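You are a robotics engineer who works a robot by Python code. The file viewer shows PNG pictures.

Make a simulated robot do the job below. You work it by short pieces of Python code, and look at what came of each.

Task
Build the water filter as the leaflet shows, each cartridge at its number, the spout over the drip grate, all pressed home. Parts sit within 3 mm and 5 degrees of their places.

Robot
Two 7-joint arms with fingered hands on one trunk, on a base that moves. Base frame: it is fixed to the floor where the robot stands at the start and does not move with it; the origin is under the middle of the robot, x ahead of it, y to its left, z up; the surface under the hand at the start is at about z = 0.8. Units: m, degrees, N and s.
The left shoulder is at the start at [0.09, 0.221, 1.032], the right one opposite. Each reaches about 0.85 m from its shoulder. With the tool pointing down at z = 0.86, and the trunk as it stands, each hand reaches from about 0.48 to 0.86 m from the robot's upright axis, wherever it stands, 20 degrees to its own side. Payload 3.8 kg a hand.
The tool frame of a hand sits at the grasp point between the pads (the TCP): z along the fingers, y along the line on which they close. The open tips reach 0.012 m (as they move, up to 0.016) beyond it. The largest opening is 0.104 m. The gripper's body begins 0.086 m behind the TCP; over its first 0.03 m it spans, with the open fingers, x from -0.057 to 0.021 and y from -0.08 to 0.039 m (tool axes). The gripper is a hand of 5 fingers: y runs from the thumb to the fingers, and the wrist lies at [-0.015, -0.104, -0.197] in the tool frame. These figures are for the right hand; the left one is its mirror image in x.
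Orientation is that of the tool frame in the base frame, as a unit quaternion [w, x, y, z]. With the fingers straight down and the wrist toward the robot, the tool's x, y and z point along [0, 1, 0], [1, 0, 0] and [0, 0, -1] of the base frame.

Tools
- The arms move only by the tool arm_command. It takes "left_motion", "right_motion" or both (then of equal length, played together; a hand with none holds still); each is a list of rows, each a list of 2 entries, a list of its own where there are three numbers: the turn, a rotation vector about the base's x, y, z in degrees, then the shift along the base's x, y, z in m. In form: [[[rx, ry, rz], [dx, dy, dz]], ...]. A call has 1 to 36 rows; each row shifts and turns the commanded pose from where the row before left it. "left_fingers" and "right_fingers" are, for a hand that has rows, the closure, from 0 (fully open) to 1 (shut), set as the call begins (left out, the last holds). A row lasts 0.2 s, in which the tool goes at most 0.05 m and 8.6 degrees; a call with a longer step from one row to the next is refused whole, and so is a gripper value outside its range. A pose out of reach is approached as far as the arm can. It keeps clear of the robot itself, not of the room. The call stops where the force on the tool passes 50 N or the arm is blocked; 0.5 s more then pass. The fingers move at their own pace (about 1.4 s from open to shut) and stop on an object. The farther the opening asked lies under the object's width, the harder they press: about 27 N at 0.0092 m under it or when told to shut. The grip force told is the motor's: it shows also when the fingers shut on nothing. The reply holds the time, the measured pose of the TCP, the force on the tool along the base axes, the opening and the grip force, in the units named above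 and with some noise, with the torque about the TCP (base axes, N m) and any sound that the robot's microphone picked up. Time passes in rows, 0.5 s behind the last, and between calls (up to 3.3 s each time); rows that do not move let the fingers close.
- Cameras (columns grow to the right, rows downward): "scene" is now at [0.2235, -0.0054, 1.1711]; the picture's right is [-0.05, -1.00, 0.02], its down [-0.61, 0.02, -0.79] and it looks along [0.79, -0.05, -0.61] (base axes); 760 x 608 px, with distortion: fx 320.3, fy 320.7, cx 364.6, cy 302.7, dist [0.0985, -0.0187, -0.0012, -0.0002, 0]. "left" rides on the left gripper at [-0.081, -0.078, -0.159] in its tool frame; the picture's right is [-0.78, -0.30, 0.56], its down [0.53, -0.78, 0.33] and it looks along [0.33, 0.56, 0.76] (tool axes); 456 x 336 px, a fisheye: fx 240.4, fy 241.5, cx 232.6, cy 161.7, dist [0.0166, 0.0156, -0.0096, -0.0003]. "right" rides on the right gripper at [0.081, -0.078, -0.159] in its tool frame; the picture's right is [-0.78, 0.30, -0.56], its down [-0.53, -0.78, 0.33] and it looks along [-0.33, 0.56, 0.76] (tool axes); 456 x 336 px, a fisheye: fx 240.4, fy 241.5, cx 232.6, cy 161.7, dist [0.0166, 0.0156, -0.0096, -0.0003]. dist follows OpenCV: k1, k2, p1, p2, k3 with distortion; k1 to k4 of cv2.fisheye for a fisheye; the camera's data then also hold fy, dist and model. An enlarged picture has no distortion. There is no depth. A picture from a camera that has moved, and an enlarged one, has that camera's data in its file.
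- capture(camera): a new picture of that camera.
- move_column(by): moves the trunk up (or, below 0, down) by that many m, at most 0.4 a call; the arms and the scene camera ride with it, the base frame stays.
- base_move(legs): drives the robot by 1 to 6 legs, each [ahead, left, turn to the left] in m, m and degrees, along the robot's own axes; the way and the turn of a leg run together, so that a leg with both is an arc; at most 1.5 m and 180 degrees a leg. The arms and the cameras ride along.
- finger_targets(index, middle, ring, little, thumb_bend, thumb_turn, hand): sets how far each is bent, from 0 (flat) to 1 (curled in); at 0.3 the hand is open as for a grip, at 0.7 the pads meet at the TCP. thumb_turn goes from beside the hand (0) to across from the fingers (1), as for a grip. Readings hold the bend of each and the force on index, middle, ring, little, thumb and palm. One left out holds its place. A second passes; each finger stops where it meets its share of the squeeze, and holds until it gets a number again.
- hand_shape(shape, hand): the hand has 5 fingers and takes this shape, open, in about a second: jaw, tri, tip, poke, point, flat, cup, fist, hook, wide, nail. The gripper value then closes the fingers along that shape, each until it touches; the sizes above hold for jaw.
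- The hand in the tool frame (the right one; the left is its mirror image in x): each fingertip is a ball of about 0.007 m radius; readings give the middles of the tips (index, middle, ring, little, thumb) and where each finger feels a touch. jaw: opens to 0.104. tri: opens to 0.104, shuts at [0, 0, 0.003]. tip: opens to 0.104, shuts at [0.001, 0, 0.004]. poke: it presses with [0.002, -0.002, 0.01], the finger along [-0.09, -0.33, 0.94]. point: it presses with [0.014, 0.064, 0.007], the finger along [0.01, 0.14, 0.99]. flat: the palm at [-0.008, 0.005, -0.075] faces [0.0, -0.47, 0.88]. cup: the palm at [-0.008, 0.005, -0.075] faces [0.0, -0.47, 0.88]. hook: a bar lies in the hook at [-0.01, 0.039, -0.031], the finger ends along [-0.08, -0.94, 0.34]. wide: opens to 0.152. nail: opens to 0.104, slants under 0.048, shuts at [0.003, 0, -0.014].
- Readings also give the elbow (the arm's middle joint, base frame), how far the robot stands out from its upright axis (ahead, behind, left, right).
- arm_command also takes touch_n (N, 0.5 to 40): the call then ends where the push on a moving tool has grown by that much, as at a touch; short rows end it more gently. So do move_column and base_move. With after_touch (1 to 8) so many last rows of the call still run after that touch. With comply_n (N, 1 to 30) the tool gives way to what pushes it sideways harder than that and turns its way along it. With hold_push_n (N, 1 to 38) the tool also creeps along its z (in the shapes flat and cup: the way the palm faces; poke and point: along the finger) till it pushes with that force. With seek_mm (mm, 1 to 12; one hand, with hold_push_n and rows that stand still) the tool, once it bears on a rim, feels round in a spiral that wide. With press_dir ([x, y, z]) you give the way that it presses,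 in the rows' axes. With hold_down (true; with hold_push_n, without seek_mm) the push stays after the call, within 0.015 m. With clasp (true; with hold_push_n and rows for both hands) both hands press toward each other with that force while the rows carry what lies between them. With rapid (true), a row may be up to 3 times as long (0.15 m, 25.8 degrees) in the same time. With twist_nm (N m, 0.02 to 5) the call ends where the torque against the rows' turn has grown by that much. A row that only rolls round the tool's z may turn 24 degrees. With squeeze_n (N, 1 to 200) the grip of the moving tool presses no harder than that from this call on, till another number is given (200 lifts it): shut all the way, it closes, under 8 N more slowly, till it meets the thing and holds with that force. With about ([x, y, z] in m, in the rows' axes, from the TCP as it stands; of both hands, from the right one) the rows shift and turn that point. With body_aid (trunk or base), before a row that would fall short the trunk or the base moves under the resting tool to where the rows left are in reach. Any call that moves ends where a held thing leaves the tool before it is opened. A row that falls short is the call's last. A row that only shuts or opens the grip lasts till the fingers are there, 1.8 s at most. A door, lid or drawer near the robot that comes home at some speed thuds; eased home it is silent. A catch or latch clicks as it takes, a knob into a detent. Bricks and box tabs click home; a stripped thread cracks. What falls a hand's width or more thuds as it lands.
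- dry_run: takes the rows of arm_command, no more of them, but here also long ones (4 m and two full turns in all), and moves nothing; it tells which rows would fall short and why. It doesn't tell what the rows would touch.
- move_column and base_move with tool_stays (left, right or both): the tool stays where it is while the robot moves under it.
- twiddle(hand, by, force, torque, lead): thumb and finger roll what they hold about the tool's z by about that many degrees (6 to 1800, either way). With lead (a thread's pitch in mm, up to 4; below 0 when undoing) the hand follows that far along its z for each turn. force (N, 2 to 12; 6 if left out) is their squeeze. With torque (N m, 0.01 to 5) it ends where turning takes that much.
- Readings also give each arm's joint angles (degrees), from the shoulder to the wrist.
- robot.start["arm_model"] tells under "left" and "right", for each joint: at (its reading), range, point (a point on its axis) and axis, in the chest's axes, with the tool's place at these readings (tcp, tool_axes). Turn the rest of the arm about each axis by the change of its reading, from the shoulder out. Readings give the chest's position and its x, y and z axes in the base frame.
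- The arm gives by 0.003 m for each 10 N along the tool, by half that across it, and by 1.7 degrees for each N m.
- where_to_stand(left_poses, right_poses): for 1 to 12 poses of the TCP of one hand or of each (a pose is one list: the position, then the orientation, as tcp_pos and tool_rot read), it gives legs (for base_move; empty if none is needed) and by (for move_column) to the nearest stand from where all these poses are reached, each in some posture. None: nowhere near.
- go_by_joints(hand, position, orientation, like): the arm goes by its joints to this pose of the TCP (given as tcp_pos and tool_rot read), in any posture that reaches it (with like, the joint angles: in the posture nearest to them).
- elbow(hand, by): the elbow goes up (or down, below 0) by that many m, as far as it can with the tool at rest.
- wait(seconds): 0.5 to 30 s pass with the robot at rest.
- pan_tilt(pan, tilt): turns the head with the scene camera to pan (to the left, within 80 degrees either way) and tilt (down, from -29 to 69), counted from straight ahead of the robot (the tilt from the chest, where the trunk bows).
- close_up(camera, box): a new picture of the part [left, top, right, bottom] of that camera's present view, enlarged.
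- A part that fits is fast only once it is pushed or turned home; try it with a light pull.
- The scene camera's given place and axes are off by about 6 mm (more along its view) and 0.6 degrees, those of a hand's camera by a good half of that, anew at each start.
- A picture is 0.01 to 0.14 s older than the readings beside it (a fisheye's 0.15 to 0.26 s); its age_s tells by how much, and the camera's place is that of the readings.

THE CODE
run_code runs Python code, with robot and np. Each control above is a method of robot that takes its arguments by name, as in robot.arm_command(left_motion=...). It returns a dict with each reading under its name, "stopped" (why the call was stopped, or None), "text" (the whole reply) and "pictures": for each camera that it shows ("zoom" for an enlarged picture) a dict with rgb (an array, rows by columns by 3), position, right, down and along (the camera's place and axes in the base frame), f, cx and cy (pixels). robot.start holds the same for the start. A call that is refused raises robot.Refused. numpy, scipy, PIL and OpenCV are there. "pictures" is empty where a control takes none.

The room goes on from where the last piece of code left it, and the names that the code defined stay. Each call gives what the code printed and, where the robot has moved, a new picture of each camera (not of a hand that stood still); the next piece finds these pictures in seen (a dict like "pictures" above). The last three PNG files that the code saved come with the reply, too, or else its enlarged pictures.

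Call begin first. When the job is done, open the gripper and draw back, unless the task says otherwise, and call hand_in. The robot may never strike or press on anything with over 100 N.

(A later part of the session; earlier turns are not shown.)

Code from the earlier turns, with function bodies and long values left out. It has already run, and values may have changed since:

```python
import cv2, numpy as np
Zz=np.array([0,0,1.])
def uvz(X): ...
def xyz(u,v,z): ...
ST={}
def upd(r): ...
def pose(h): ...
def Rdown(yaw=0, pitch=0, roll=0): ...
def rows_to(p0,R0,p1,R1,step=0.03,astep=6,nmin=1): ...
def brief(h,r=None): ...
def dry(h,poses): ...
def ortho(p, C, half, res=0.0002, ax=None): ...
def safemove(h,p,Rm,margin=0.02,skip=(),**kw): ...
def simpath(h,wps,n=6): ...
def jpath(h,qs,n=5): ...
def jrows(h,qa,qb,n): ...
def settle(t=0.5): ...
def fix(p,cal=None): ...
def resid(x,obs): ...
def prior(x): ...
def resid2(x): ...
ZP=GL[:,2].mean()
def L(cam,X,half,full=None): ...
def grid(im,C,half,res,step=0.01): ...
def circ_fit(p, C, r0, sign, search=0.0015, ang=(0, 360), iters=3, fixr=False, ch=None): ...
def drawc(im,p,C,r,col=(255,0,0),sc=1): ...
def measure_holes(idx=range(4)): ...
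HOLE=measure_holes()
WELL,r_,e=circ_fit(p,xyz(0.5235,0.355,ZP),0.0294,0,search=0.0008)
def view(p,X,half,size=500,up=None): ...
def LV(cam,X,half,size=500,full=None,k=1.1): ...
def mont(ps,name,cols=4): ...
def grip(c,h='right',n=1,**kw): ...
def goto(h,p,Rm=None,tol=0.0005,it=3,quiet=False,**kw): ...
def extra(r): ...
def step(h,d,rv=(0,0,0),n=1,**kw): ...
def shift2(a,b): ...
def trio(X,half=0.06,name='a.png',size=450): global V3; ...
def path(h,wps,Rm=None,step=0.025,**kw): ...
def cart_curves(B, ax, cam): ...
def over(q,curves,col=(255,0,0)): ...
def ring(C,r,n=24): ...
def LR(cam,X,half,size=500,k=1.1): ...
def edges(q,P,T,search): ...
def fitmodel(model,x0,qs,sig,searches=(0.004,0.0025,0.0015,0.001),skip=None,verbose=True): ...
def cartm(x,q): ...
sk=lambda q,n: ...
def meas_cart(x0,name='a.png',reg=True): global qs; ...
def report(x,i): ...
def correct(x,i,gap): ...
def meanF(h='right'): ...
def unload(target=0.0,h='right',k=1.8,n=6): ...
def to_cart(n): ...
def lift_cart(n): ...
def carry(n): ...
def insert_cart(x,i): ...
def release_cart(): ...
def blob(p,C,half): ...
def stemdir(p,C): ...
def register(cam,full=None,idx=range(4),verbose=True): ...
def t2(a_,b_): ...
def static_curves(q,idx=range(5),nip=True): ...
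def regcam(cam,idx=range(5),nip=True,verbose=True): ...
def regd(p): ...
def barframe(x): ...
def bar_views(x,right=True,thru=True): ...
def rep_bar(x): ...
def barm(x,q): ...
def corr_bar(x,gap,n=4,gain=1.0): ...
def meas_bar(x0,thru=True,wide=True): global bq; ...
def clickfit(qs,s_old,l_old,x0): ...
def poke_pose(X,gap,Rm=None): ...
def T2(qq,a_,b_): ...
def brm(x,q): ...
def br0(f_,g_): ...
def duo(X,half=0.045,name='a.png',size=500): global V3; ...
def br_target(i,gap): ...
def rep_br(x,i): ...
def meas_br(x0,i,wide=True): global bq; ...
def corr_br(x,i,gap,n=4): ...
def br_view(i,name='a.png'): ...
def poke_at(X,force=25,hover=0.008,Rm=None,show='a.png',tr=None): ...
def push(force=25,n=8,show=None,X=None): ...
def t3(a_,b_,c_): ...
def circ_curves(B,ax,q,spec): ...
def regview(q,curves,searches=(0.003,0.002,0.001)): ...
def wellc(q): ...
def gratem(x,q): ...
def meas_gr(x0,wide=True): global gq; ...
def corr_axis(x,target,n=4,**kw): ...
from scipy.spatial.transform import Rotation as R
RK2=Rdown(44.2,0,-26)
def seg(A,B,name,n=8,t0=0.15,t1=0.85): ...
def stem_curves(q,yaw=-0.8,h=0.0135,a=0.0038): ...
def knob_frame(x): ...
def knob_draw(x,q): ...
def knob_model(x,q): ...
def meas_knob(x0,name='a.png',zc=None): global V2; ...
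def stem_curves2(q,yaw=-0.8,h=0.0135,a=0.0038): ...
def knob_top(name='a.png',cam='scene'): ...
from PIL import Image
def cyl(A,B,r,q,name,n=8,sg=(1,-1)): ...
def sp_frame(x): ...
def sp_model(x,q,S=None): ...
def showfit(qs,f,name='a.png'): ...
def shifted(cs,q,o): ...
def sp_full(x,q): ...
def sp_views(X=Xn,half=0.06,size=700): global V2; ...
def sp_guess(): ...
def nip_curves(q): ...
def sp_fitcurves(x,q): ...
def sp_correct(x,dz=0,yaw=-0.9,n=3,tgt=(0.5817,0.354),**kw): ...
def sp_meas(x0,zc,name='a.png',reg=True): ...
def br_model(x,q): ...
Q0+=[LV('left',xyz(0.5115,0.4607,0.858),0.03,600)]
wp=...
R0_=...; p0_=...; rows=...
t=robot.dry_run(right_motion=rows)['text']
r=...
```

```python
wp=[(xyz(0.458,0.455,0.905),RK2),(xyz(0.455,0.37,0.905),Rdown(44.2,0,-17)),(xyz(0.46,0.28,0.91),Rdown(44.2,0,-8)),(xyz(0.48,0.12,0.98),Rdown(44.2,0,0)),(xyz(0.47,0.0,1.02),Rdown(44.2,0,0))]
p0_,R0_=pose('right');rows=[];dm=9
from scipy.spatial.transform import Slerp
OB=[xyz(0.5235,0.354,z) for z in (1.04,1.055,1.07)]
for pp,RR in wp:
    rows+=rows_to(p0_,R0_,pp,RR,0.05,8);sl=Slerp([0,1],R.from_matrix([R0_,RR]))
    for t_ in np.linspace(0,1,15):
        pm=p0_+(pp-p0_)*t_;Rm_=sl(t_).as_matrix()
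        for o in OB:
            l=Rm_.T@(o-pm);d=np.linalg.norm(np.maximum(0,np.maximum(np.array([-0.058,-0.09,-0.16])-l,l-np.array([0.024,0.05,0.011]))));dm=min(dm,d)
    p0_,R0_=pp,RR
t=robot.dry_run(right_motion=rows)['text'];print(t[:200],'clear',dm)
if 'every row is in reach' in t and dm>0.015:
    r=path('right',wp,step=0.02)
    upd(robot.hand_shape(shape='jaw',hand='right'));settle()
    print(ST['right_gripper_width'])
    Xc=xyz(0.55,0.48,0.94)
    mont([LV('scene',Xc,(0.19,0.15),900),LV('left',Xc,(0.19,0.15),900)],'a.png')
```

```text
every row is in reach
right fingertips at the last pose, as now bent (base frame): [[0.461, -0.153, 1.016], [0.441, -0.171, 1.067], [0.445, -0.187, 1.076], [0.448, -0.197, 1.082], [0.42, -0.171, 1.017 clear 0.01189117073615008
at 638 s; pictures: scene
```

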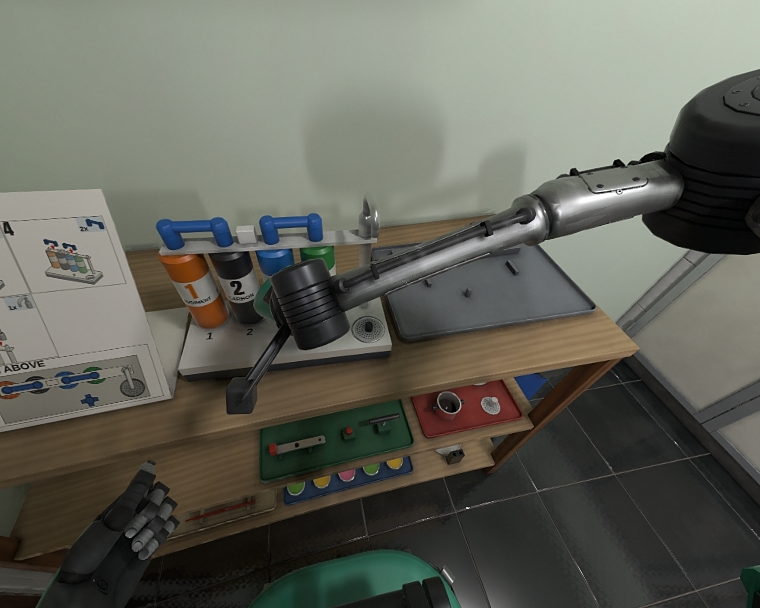

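```python
def chk(wp):
    p0_,R0_=pose('right');rows=[];dm=9
    for pp,RR in wp:
        rows+=rows_to(p0_,R0_,pp,RR,0.05,8);sl=Slerp([0,1],R.from_matrix([R0_,RR]))
        for t_ in np.linspace(0,1,15):
            pm=p0_+(pp-p0_)*t_;Rm_=sl(t_).as_matrix()
            for o in OB:
                l=Rm_.T@(o-pm);dm=min(dm,np.linalg.norm(np.maximum(0,np.maximum(np.array([-0.058,-0.09,-0.16])-l,l-np.array([0.024,0.05,0.011])))))
        p0_,R0_=pp,RR
    t=robot.dry_run(right_motion=rows)['text'];print(t[:90].split('\n')[0],'clear',round(dm,3));return 'every row is in reach' in t and dm>0.025
for u_,z_,ro in [(0.445,0.885,-15),(0.445,0.88,-10),(0.455,0.88,-18),(0.44,0.87,-10)]:
    wp=[(xyz(0.458,0.455,0.897),RK2),(xyz(u_,0.37,z_),Rdown(44.2,0,ro)),(xyz(u_,0.24,z_),Rdown(44.2,0,ro)),(xyz(0.48,0.10,0.97),Rdown(44.2,0,0)),(xyz(0.47,0.0,1.02),Rdown(44.2,0,0))]
    if chk(wp):
        r=path('right',wp,step=0.02)
        upd(robot.hand_shape(shape='jaw',hand='right'));settle()
        print(ST['right_gripper_width'])
        Xc=xyz(0.55,0.48,0.94)
        mont([LV('scene',Xc,(0.19,0.15),900),LV('left',Xc,(0.19,0.15),900)],'a.png')
        break
```

```text
every row is in reach clear 0.029
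right uvz [ 0.4702 -0.0003  1.0194] F [-0.4, 0.6, -0.5] M [-0.01, -0.01, 0.0] w 0.0303 gf 0.1 ff [0.0, 0.0, 0.1, 0.0, 0.0, 0.0] stop: None
[119.3, 100.0, -101.1, 102.4, 112.6, -73.3, -42.5]
0.0973
at 646 s; pictures: scene, right, a.png
```

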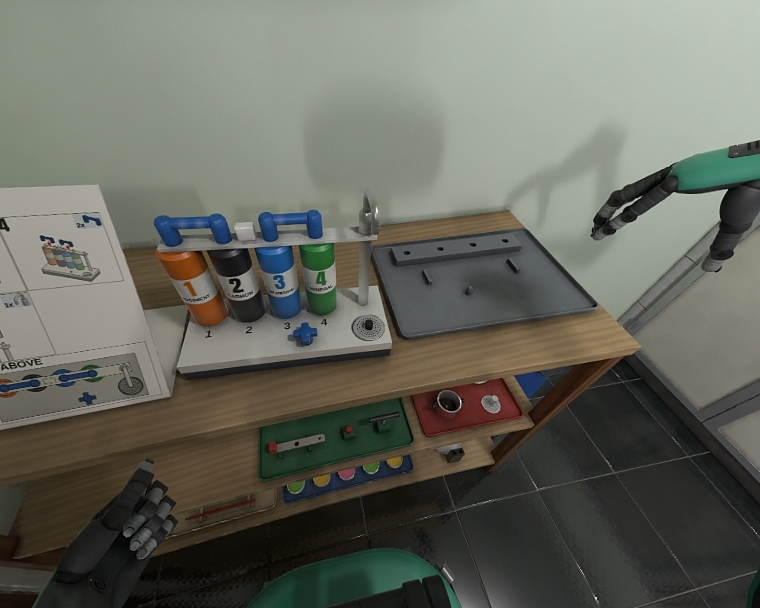

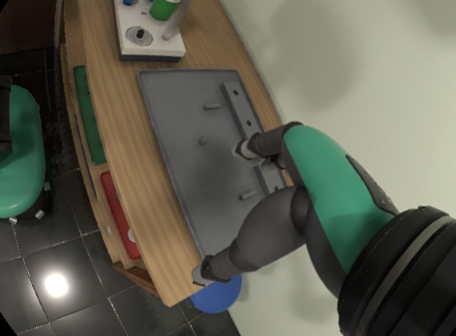

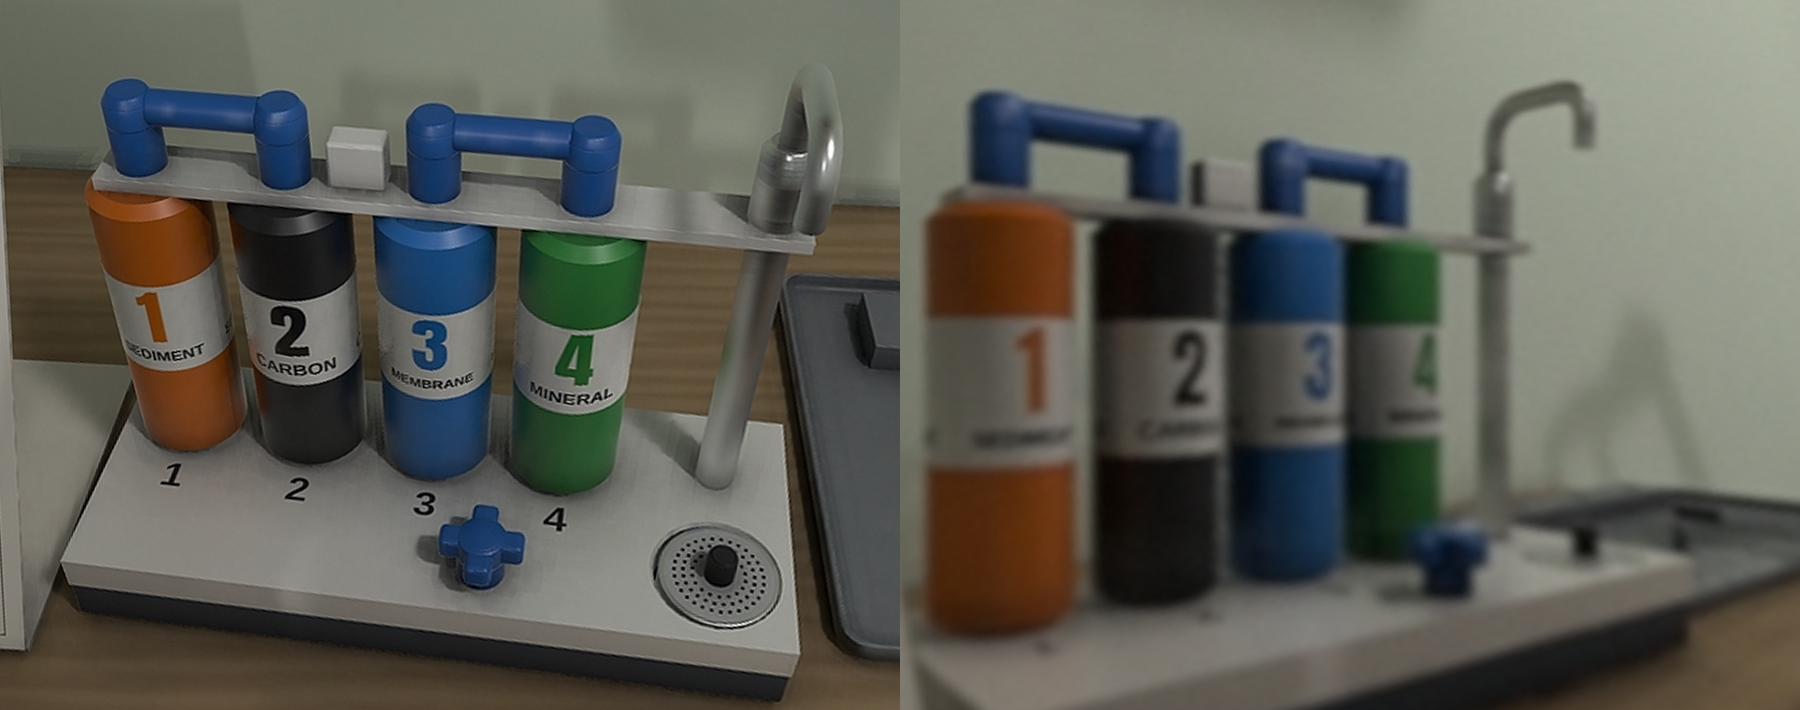

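```python
def cap_model(x,q):
    B=xyz(*x[:3])
    return cyl(B+0.003*Zz,B+0.016*Zz,0.0105,q,'s',8)+(circ_curves(B,Zz,q,[('arc',0.0105,0,-60,60,10,'b')]) if q['cam']=='scene' else [])
for i in range(4):
    H=uvz(HOLE[i]) if len(HOLE[i])==3 else HOLE[i]
    X=xyz(H[0],H[1],1.015);Q=[LV('scene',X,0.03,500),LV('left',X,0.03,500)]
    x=fitmodel(cap_model,[H[0],H[1],1.001],Q,[.002,.002,.002],searches=(0.002,0.0012),verbose=False)
    print('bridge leg',i+1,'off mm',np.round((x-[H[0],H[1],1.001])*1000,1))
x6=sp_meas([0.5817,0.354,1.001,0,0,0],1.036,reg=False,name='c.png')
B,ax,e=sp_frame(x6);print('outlet',uvz(B+0.0583*e),'well',uvz(WELL) if len(WELL)==3 else WELL)
q,im=knob_top()
C=xyz(0.5237,0.355,ZP);q=L('scene',C,0.04);im2,_,_=ortho(q,C,0.033,0.00011);im2=grid(im2,C,0.033,0.00011)
Image.fromarray(cv2.convertScaleAbs(np.hstack([im[:600],im2[:600]]),alpha=1.4)).save('a.png')
Xb=xyz(0.584,0.49,1.005)
mont([LV('left',Xb,(0.13,0.045),1400)],'b.png',1)
```

```text
bridge leg 1 off mm [-0.5  0.2 -0.3]
bridge leg 2 off mm [ 0.   0.4 -0.4]
bridge leg 3 off mm [ 0.1  0.4 -0.7]
bridge leg 4 off mm [ 0.9  0.5 -1. ]
   scene {'sleeve': (12, 0.04), 'out': (8, 0.03), 'vert': (8, 0.1), 'bot': (12, 0.09), 'obot': (8, 0.05)}
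   left {'sleeve': (23, 0.05), 'vert': (16, 0.03), 'out': (16, 0.07), 'obot': (6, 0.76)}
[ 0.5837  0.3537  0.9987  0.394  -0.1047  0.3979]
outlet [0.5254 0.3533 0.9991] well [0.5237 0.355  0.8445]
at 651 s; pictures: c.png, a.png, b.png
```

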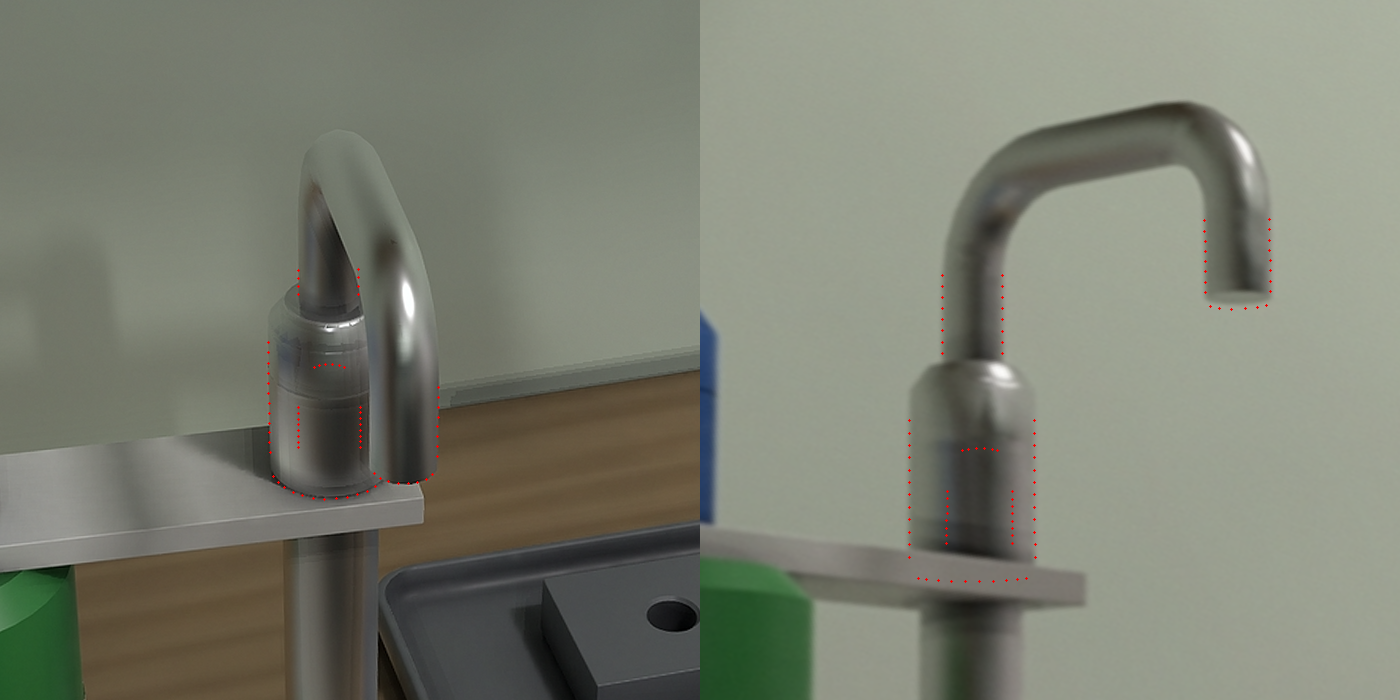

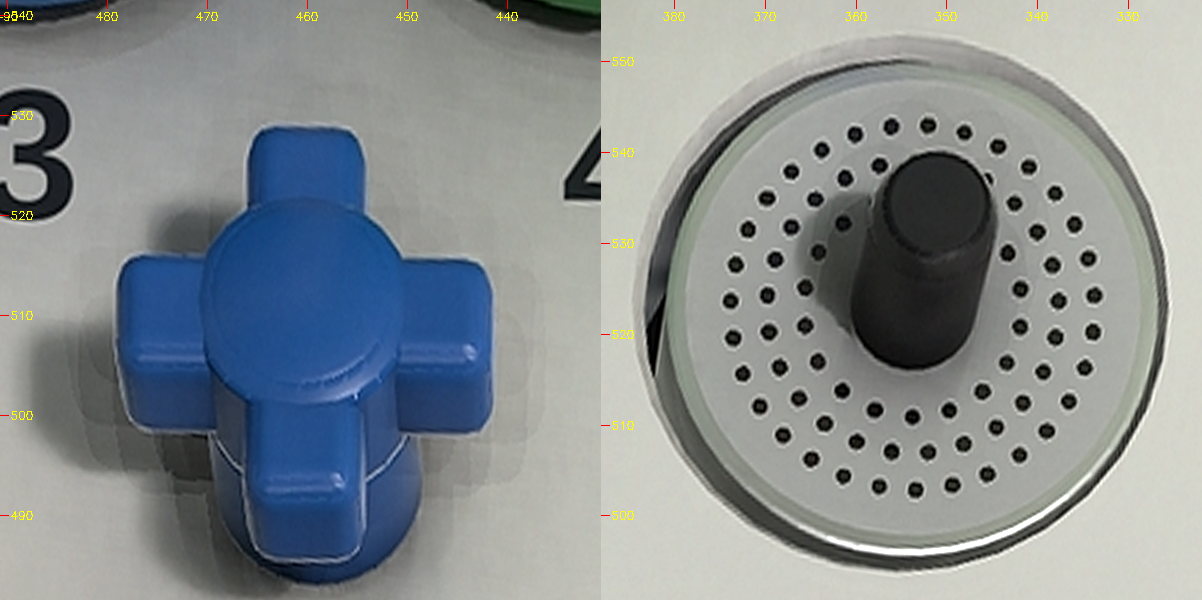

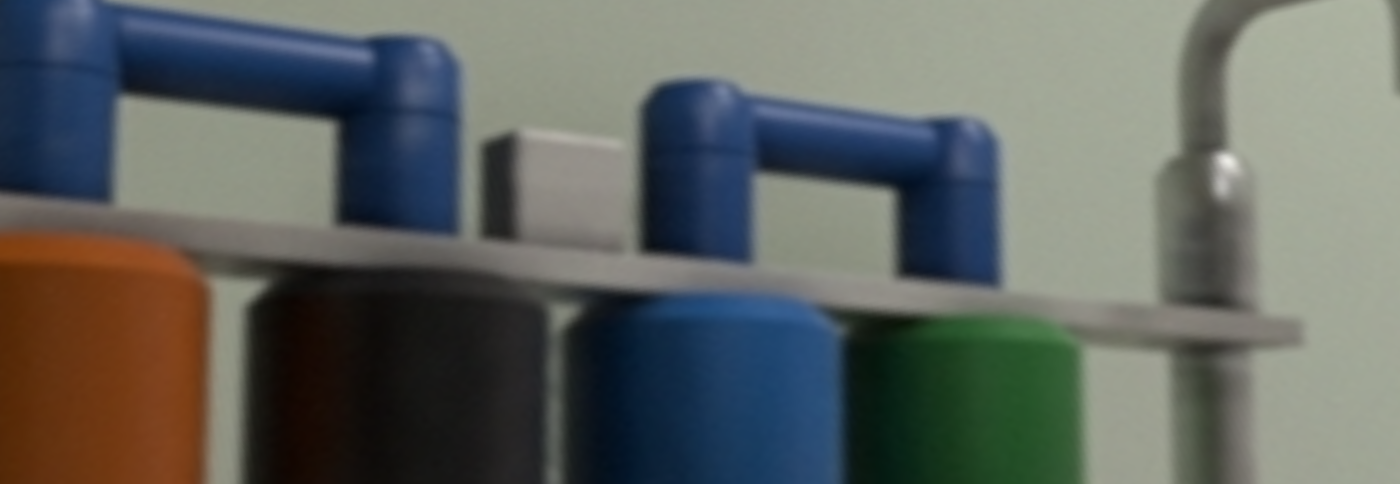

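```python
pl,Rl=pose('left')
r=safemove('left',pl+xyz(-0.02,0.04,0.04),Rl,margin=0.0)
r=upd(robot.hand_shape(shape='jaw',hand='left'));extra(r)
r=robot.wait(seconds=2);upd(r);extra(r)
print(uvz(pose('left')[0]),ST['left_gripper_width'],ST['right_gripper_width'],ST['left_finger forces'])
mont([LV('scene',xyz(0.55,0.48,0.94),(0.19,0.15),900)],'a.png')
```

```text
left uvz [0.3211 0.655  0.9033] F [-0.1, 0.5, 0.1] M [0.0, 0.02, 0.01] w 0.0001 gf 0.0 ff [0.0, 0.0, 0.1, 0.1, 0.0, 0.0] stop: None
   err [-0.3421 -0.2457 -1.4   ] [ 0.2083  0.0327 -0.0824] J [-66.6, 2.9, 19.0, 143.2, 109.2, -29.7, 35.5]
  > left_mean force: [0.1, -0.02, -0.1]
  > right_mean force: [0.02, 0.11, 0.09]
[0.3224 0.6554 0.9048] 0.0973 0.0973 [0.0, 0.0, 0.1, 0.0, 0.0, 0.1]
at 657 s; pictures: scene, left, a.png
```

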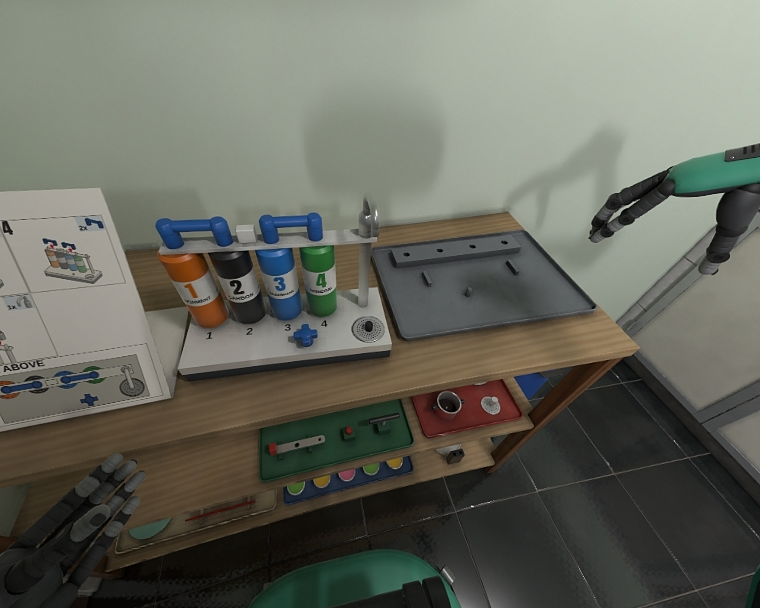

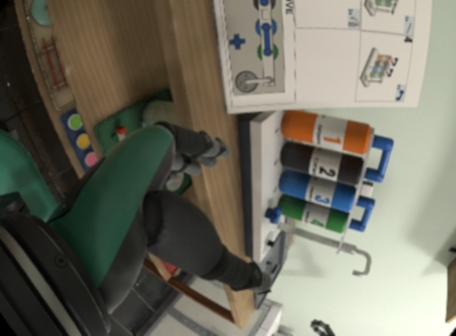

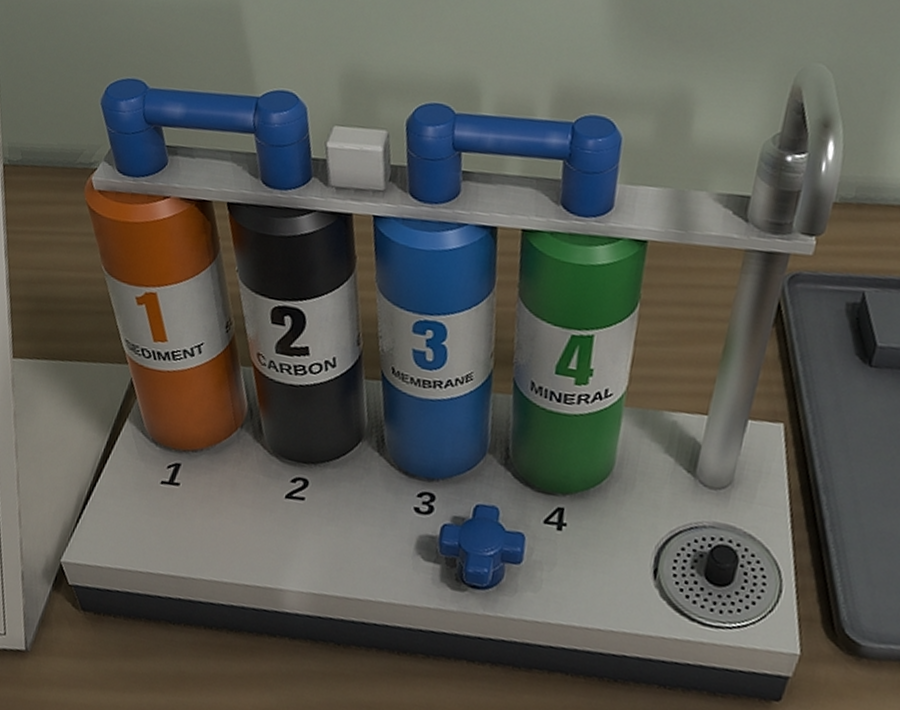

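Request:
hand_in()

```text
Handed in.
```

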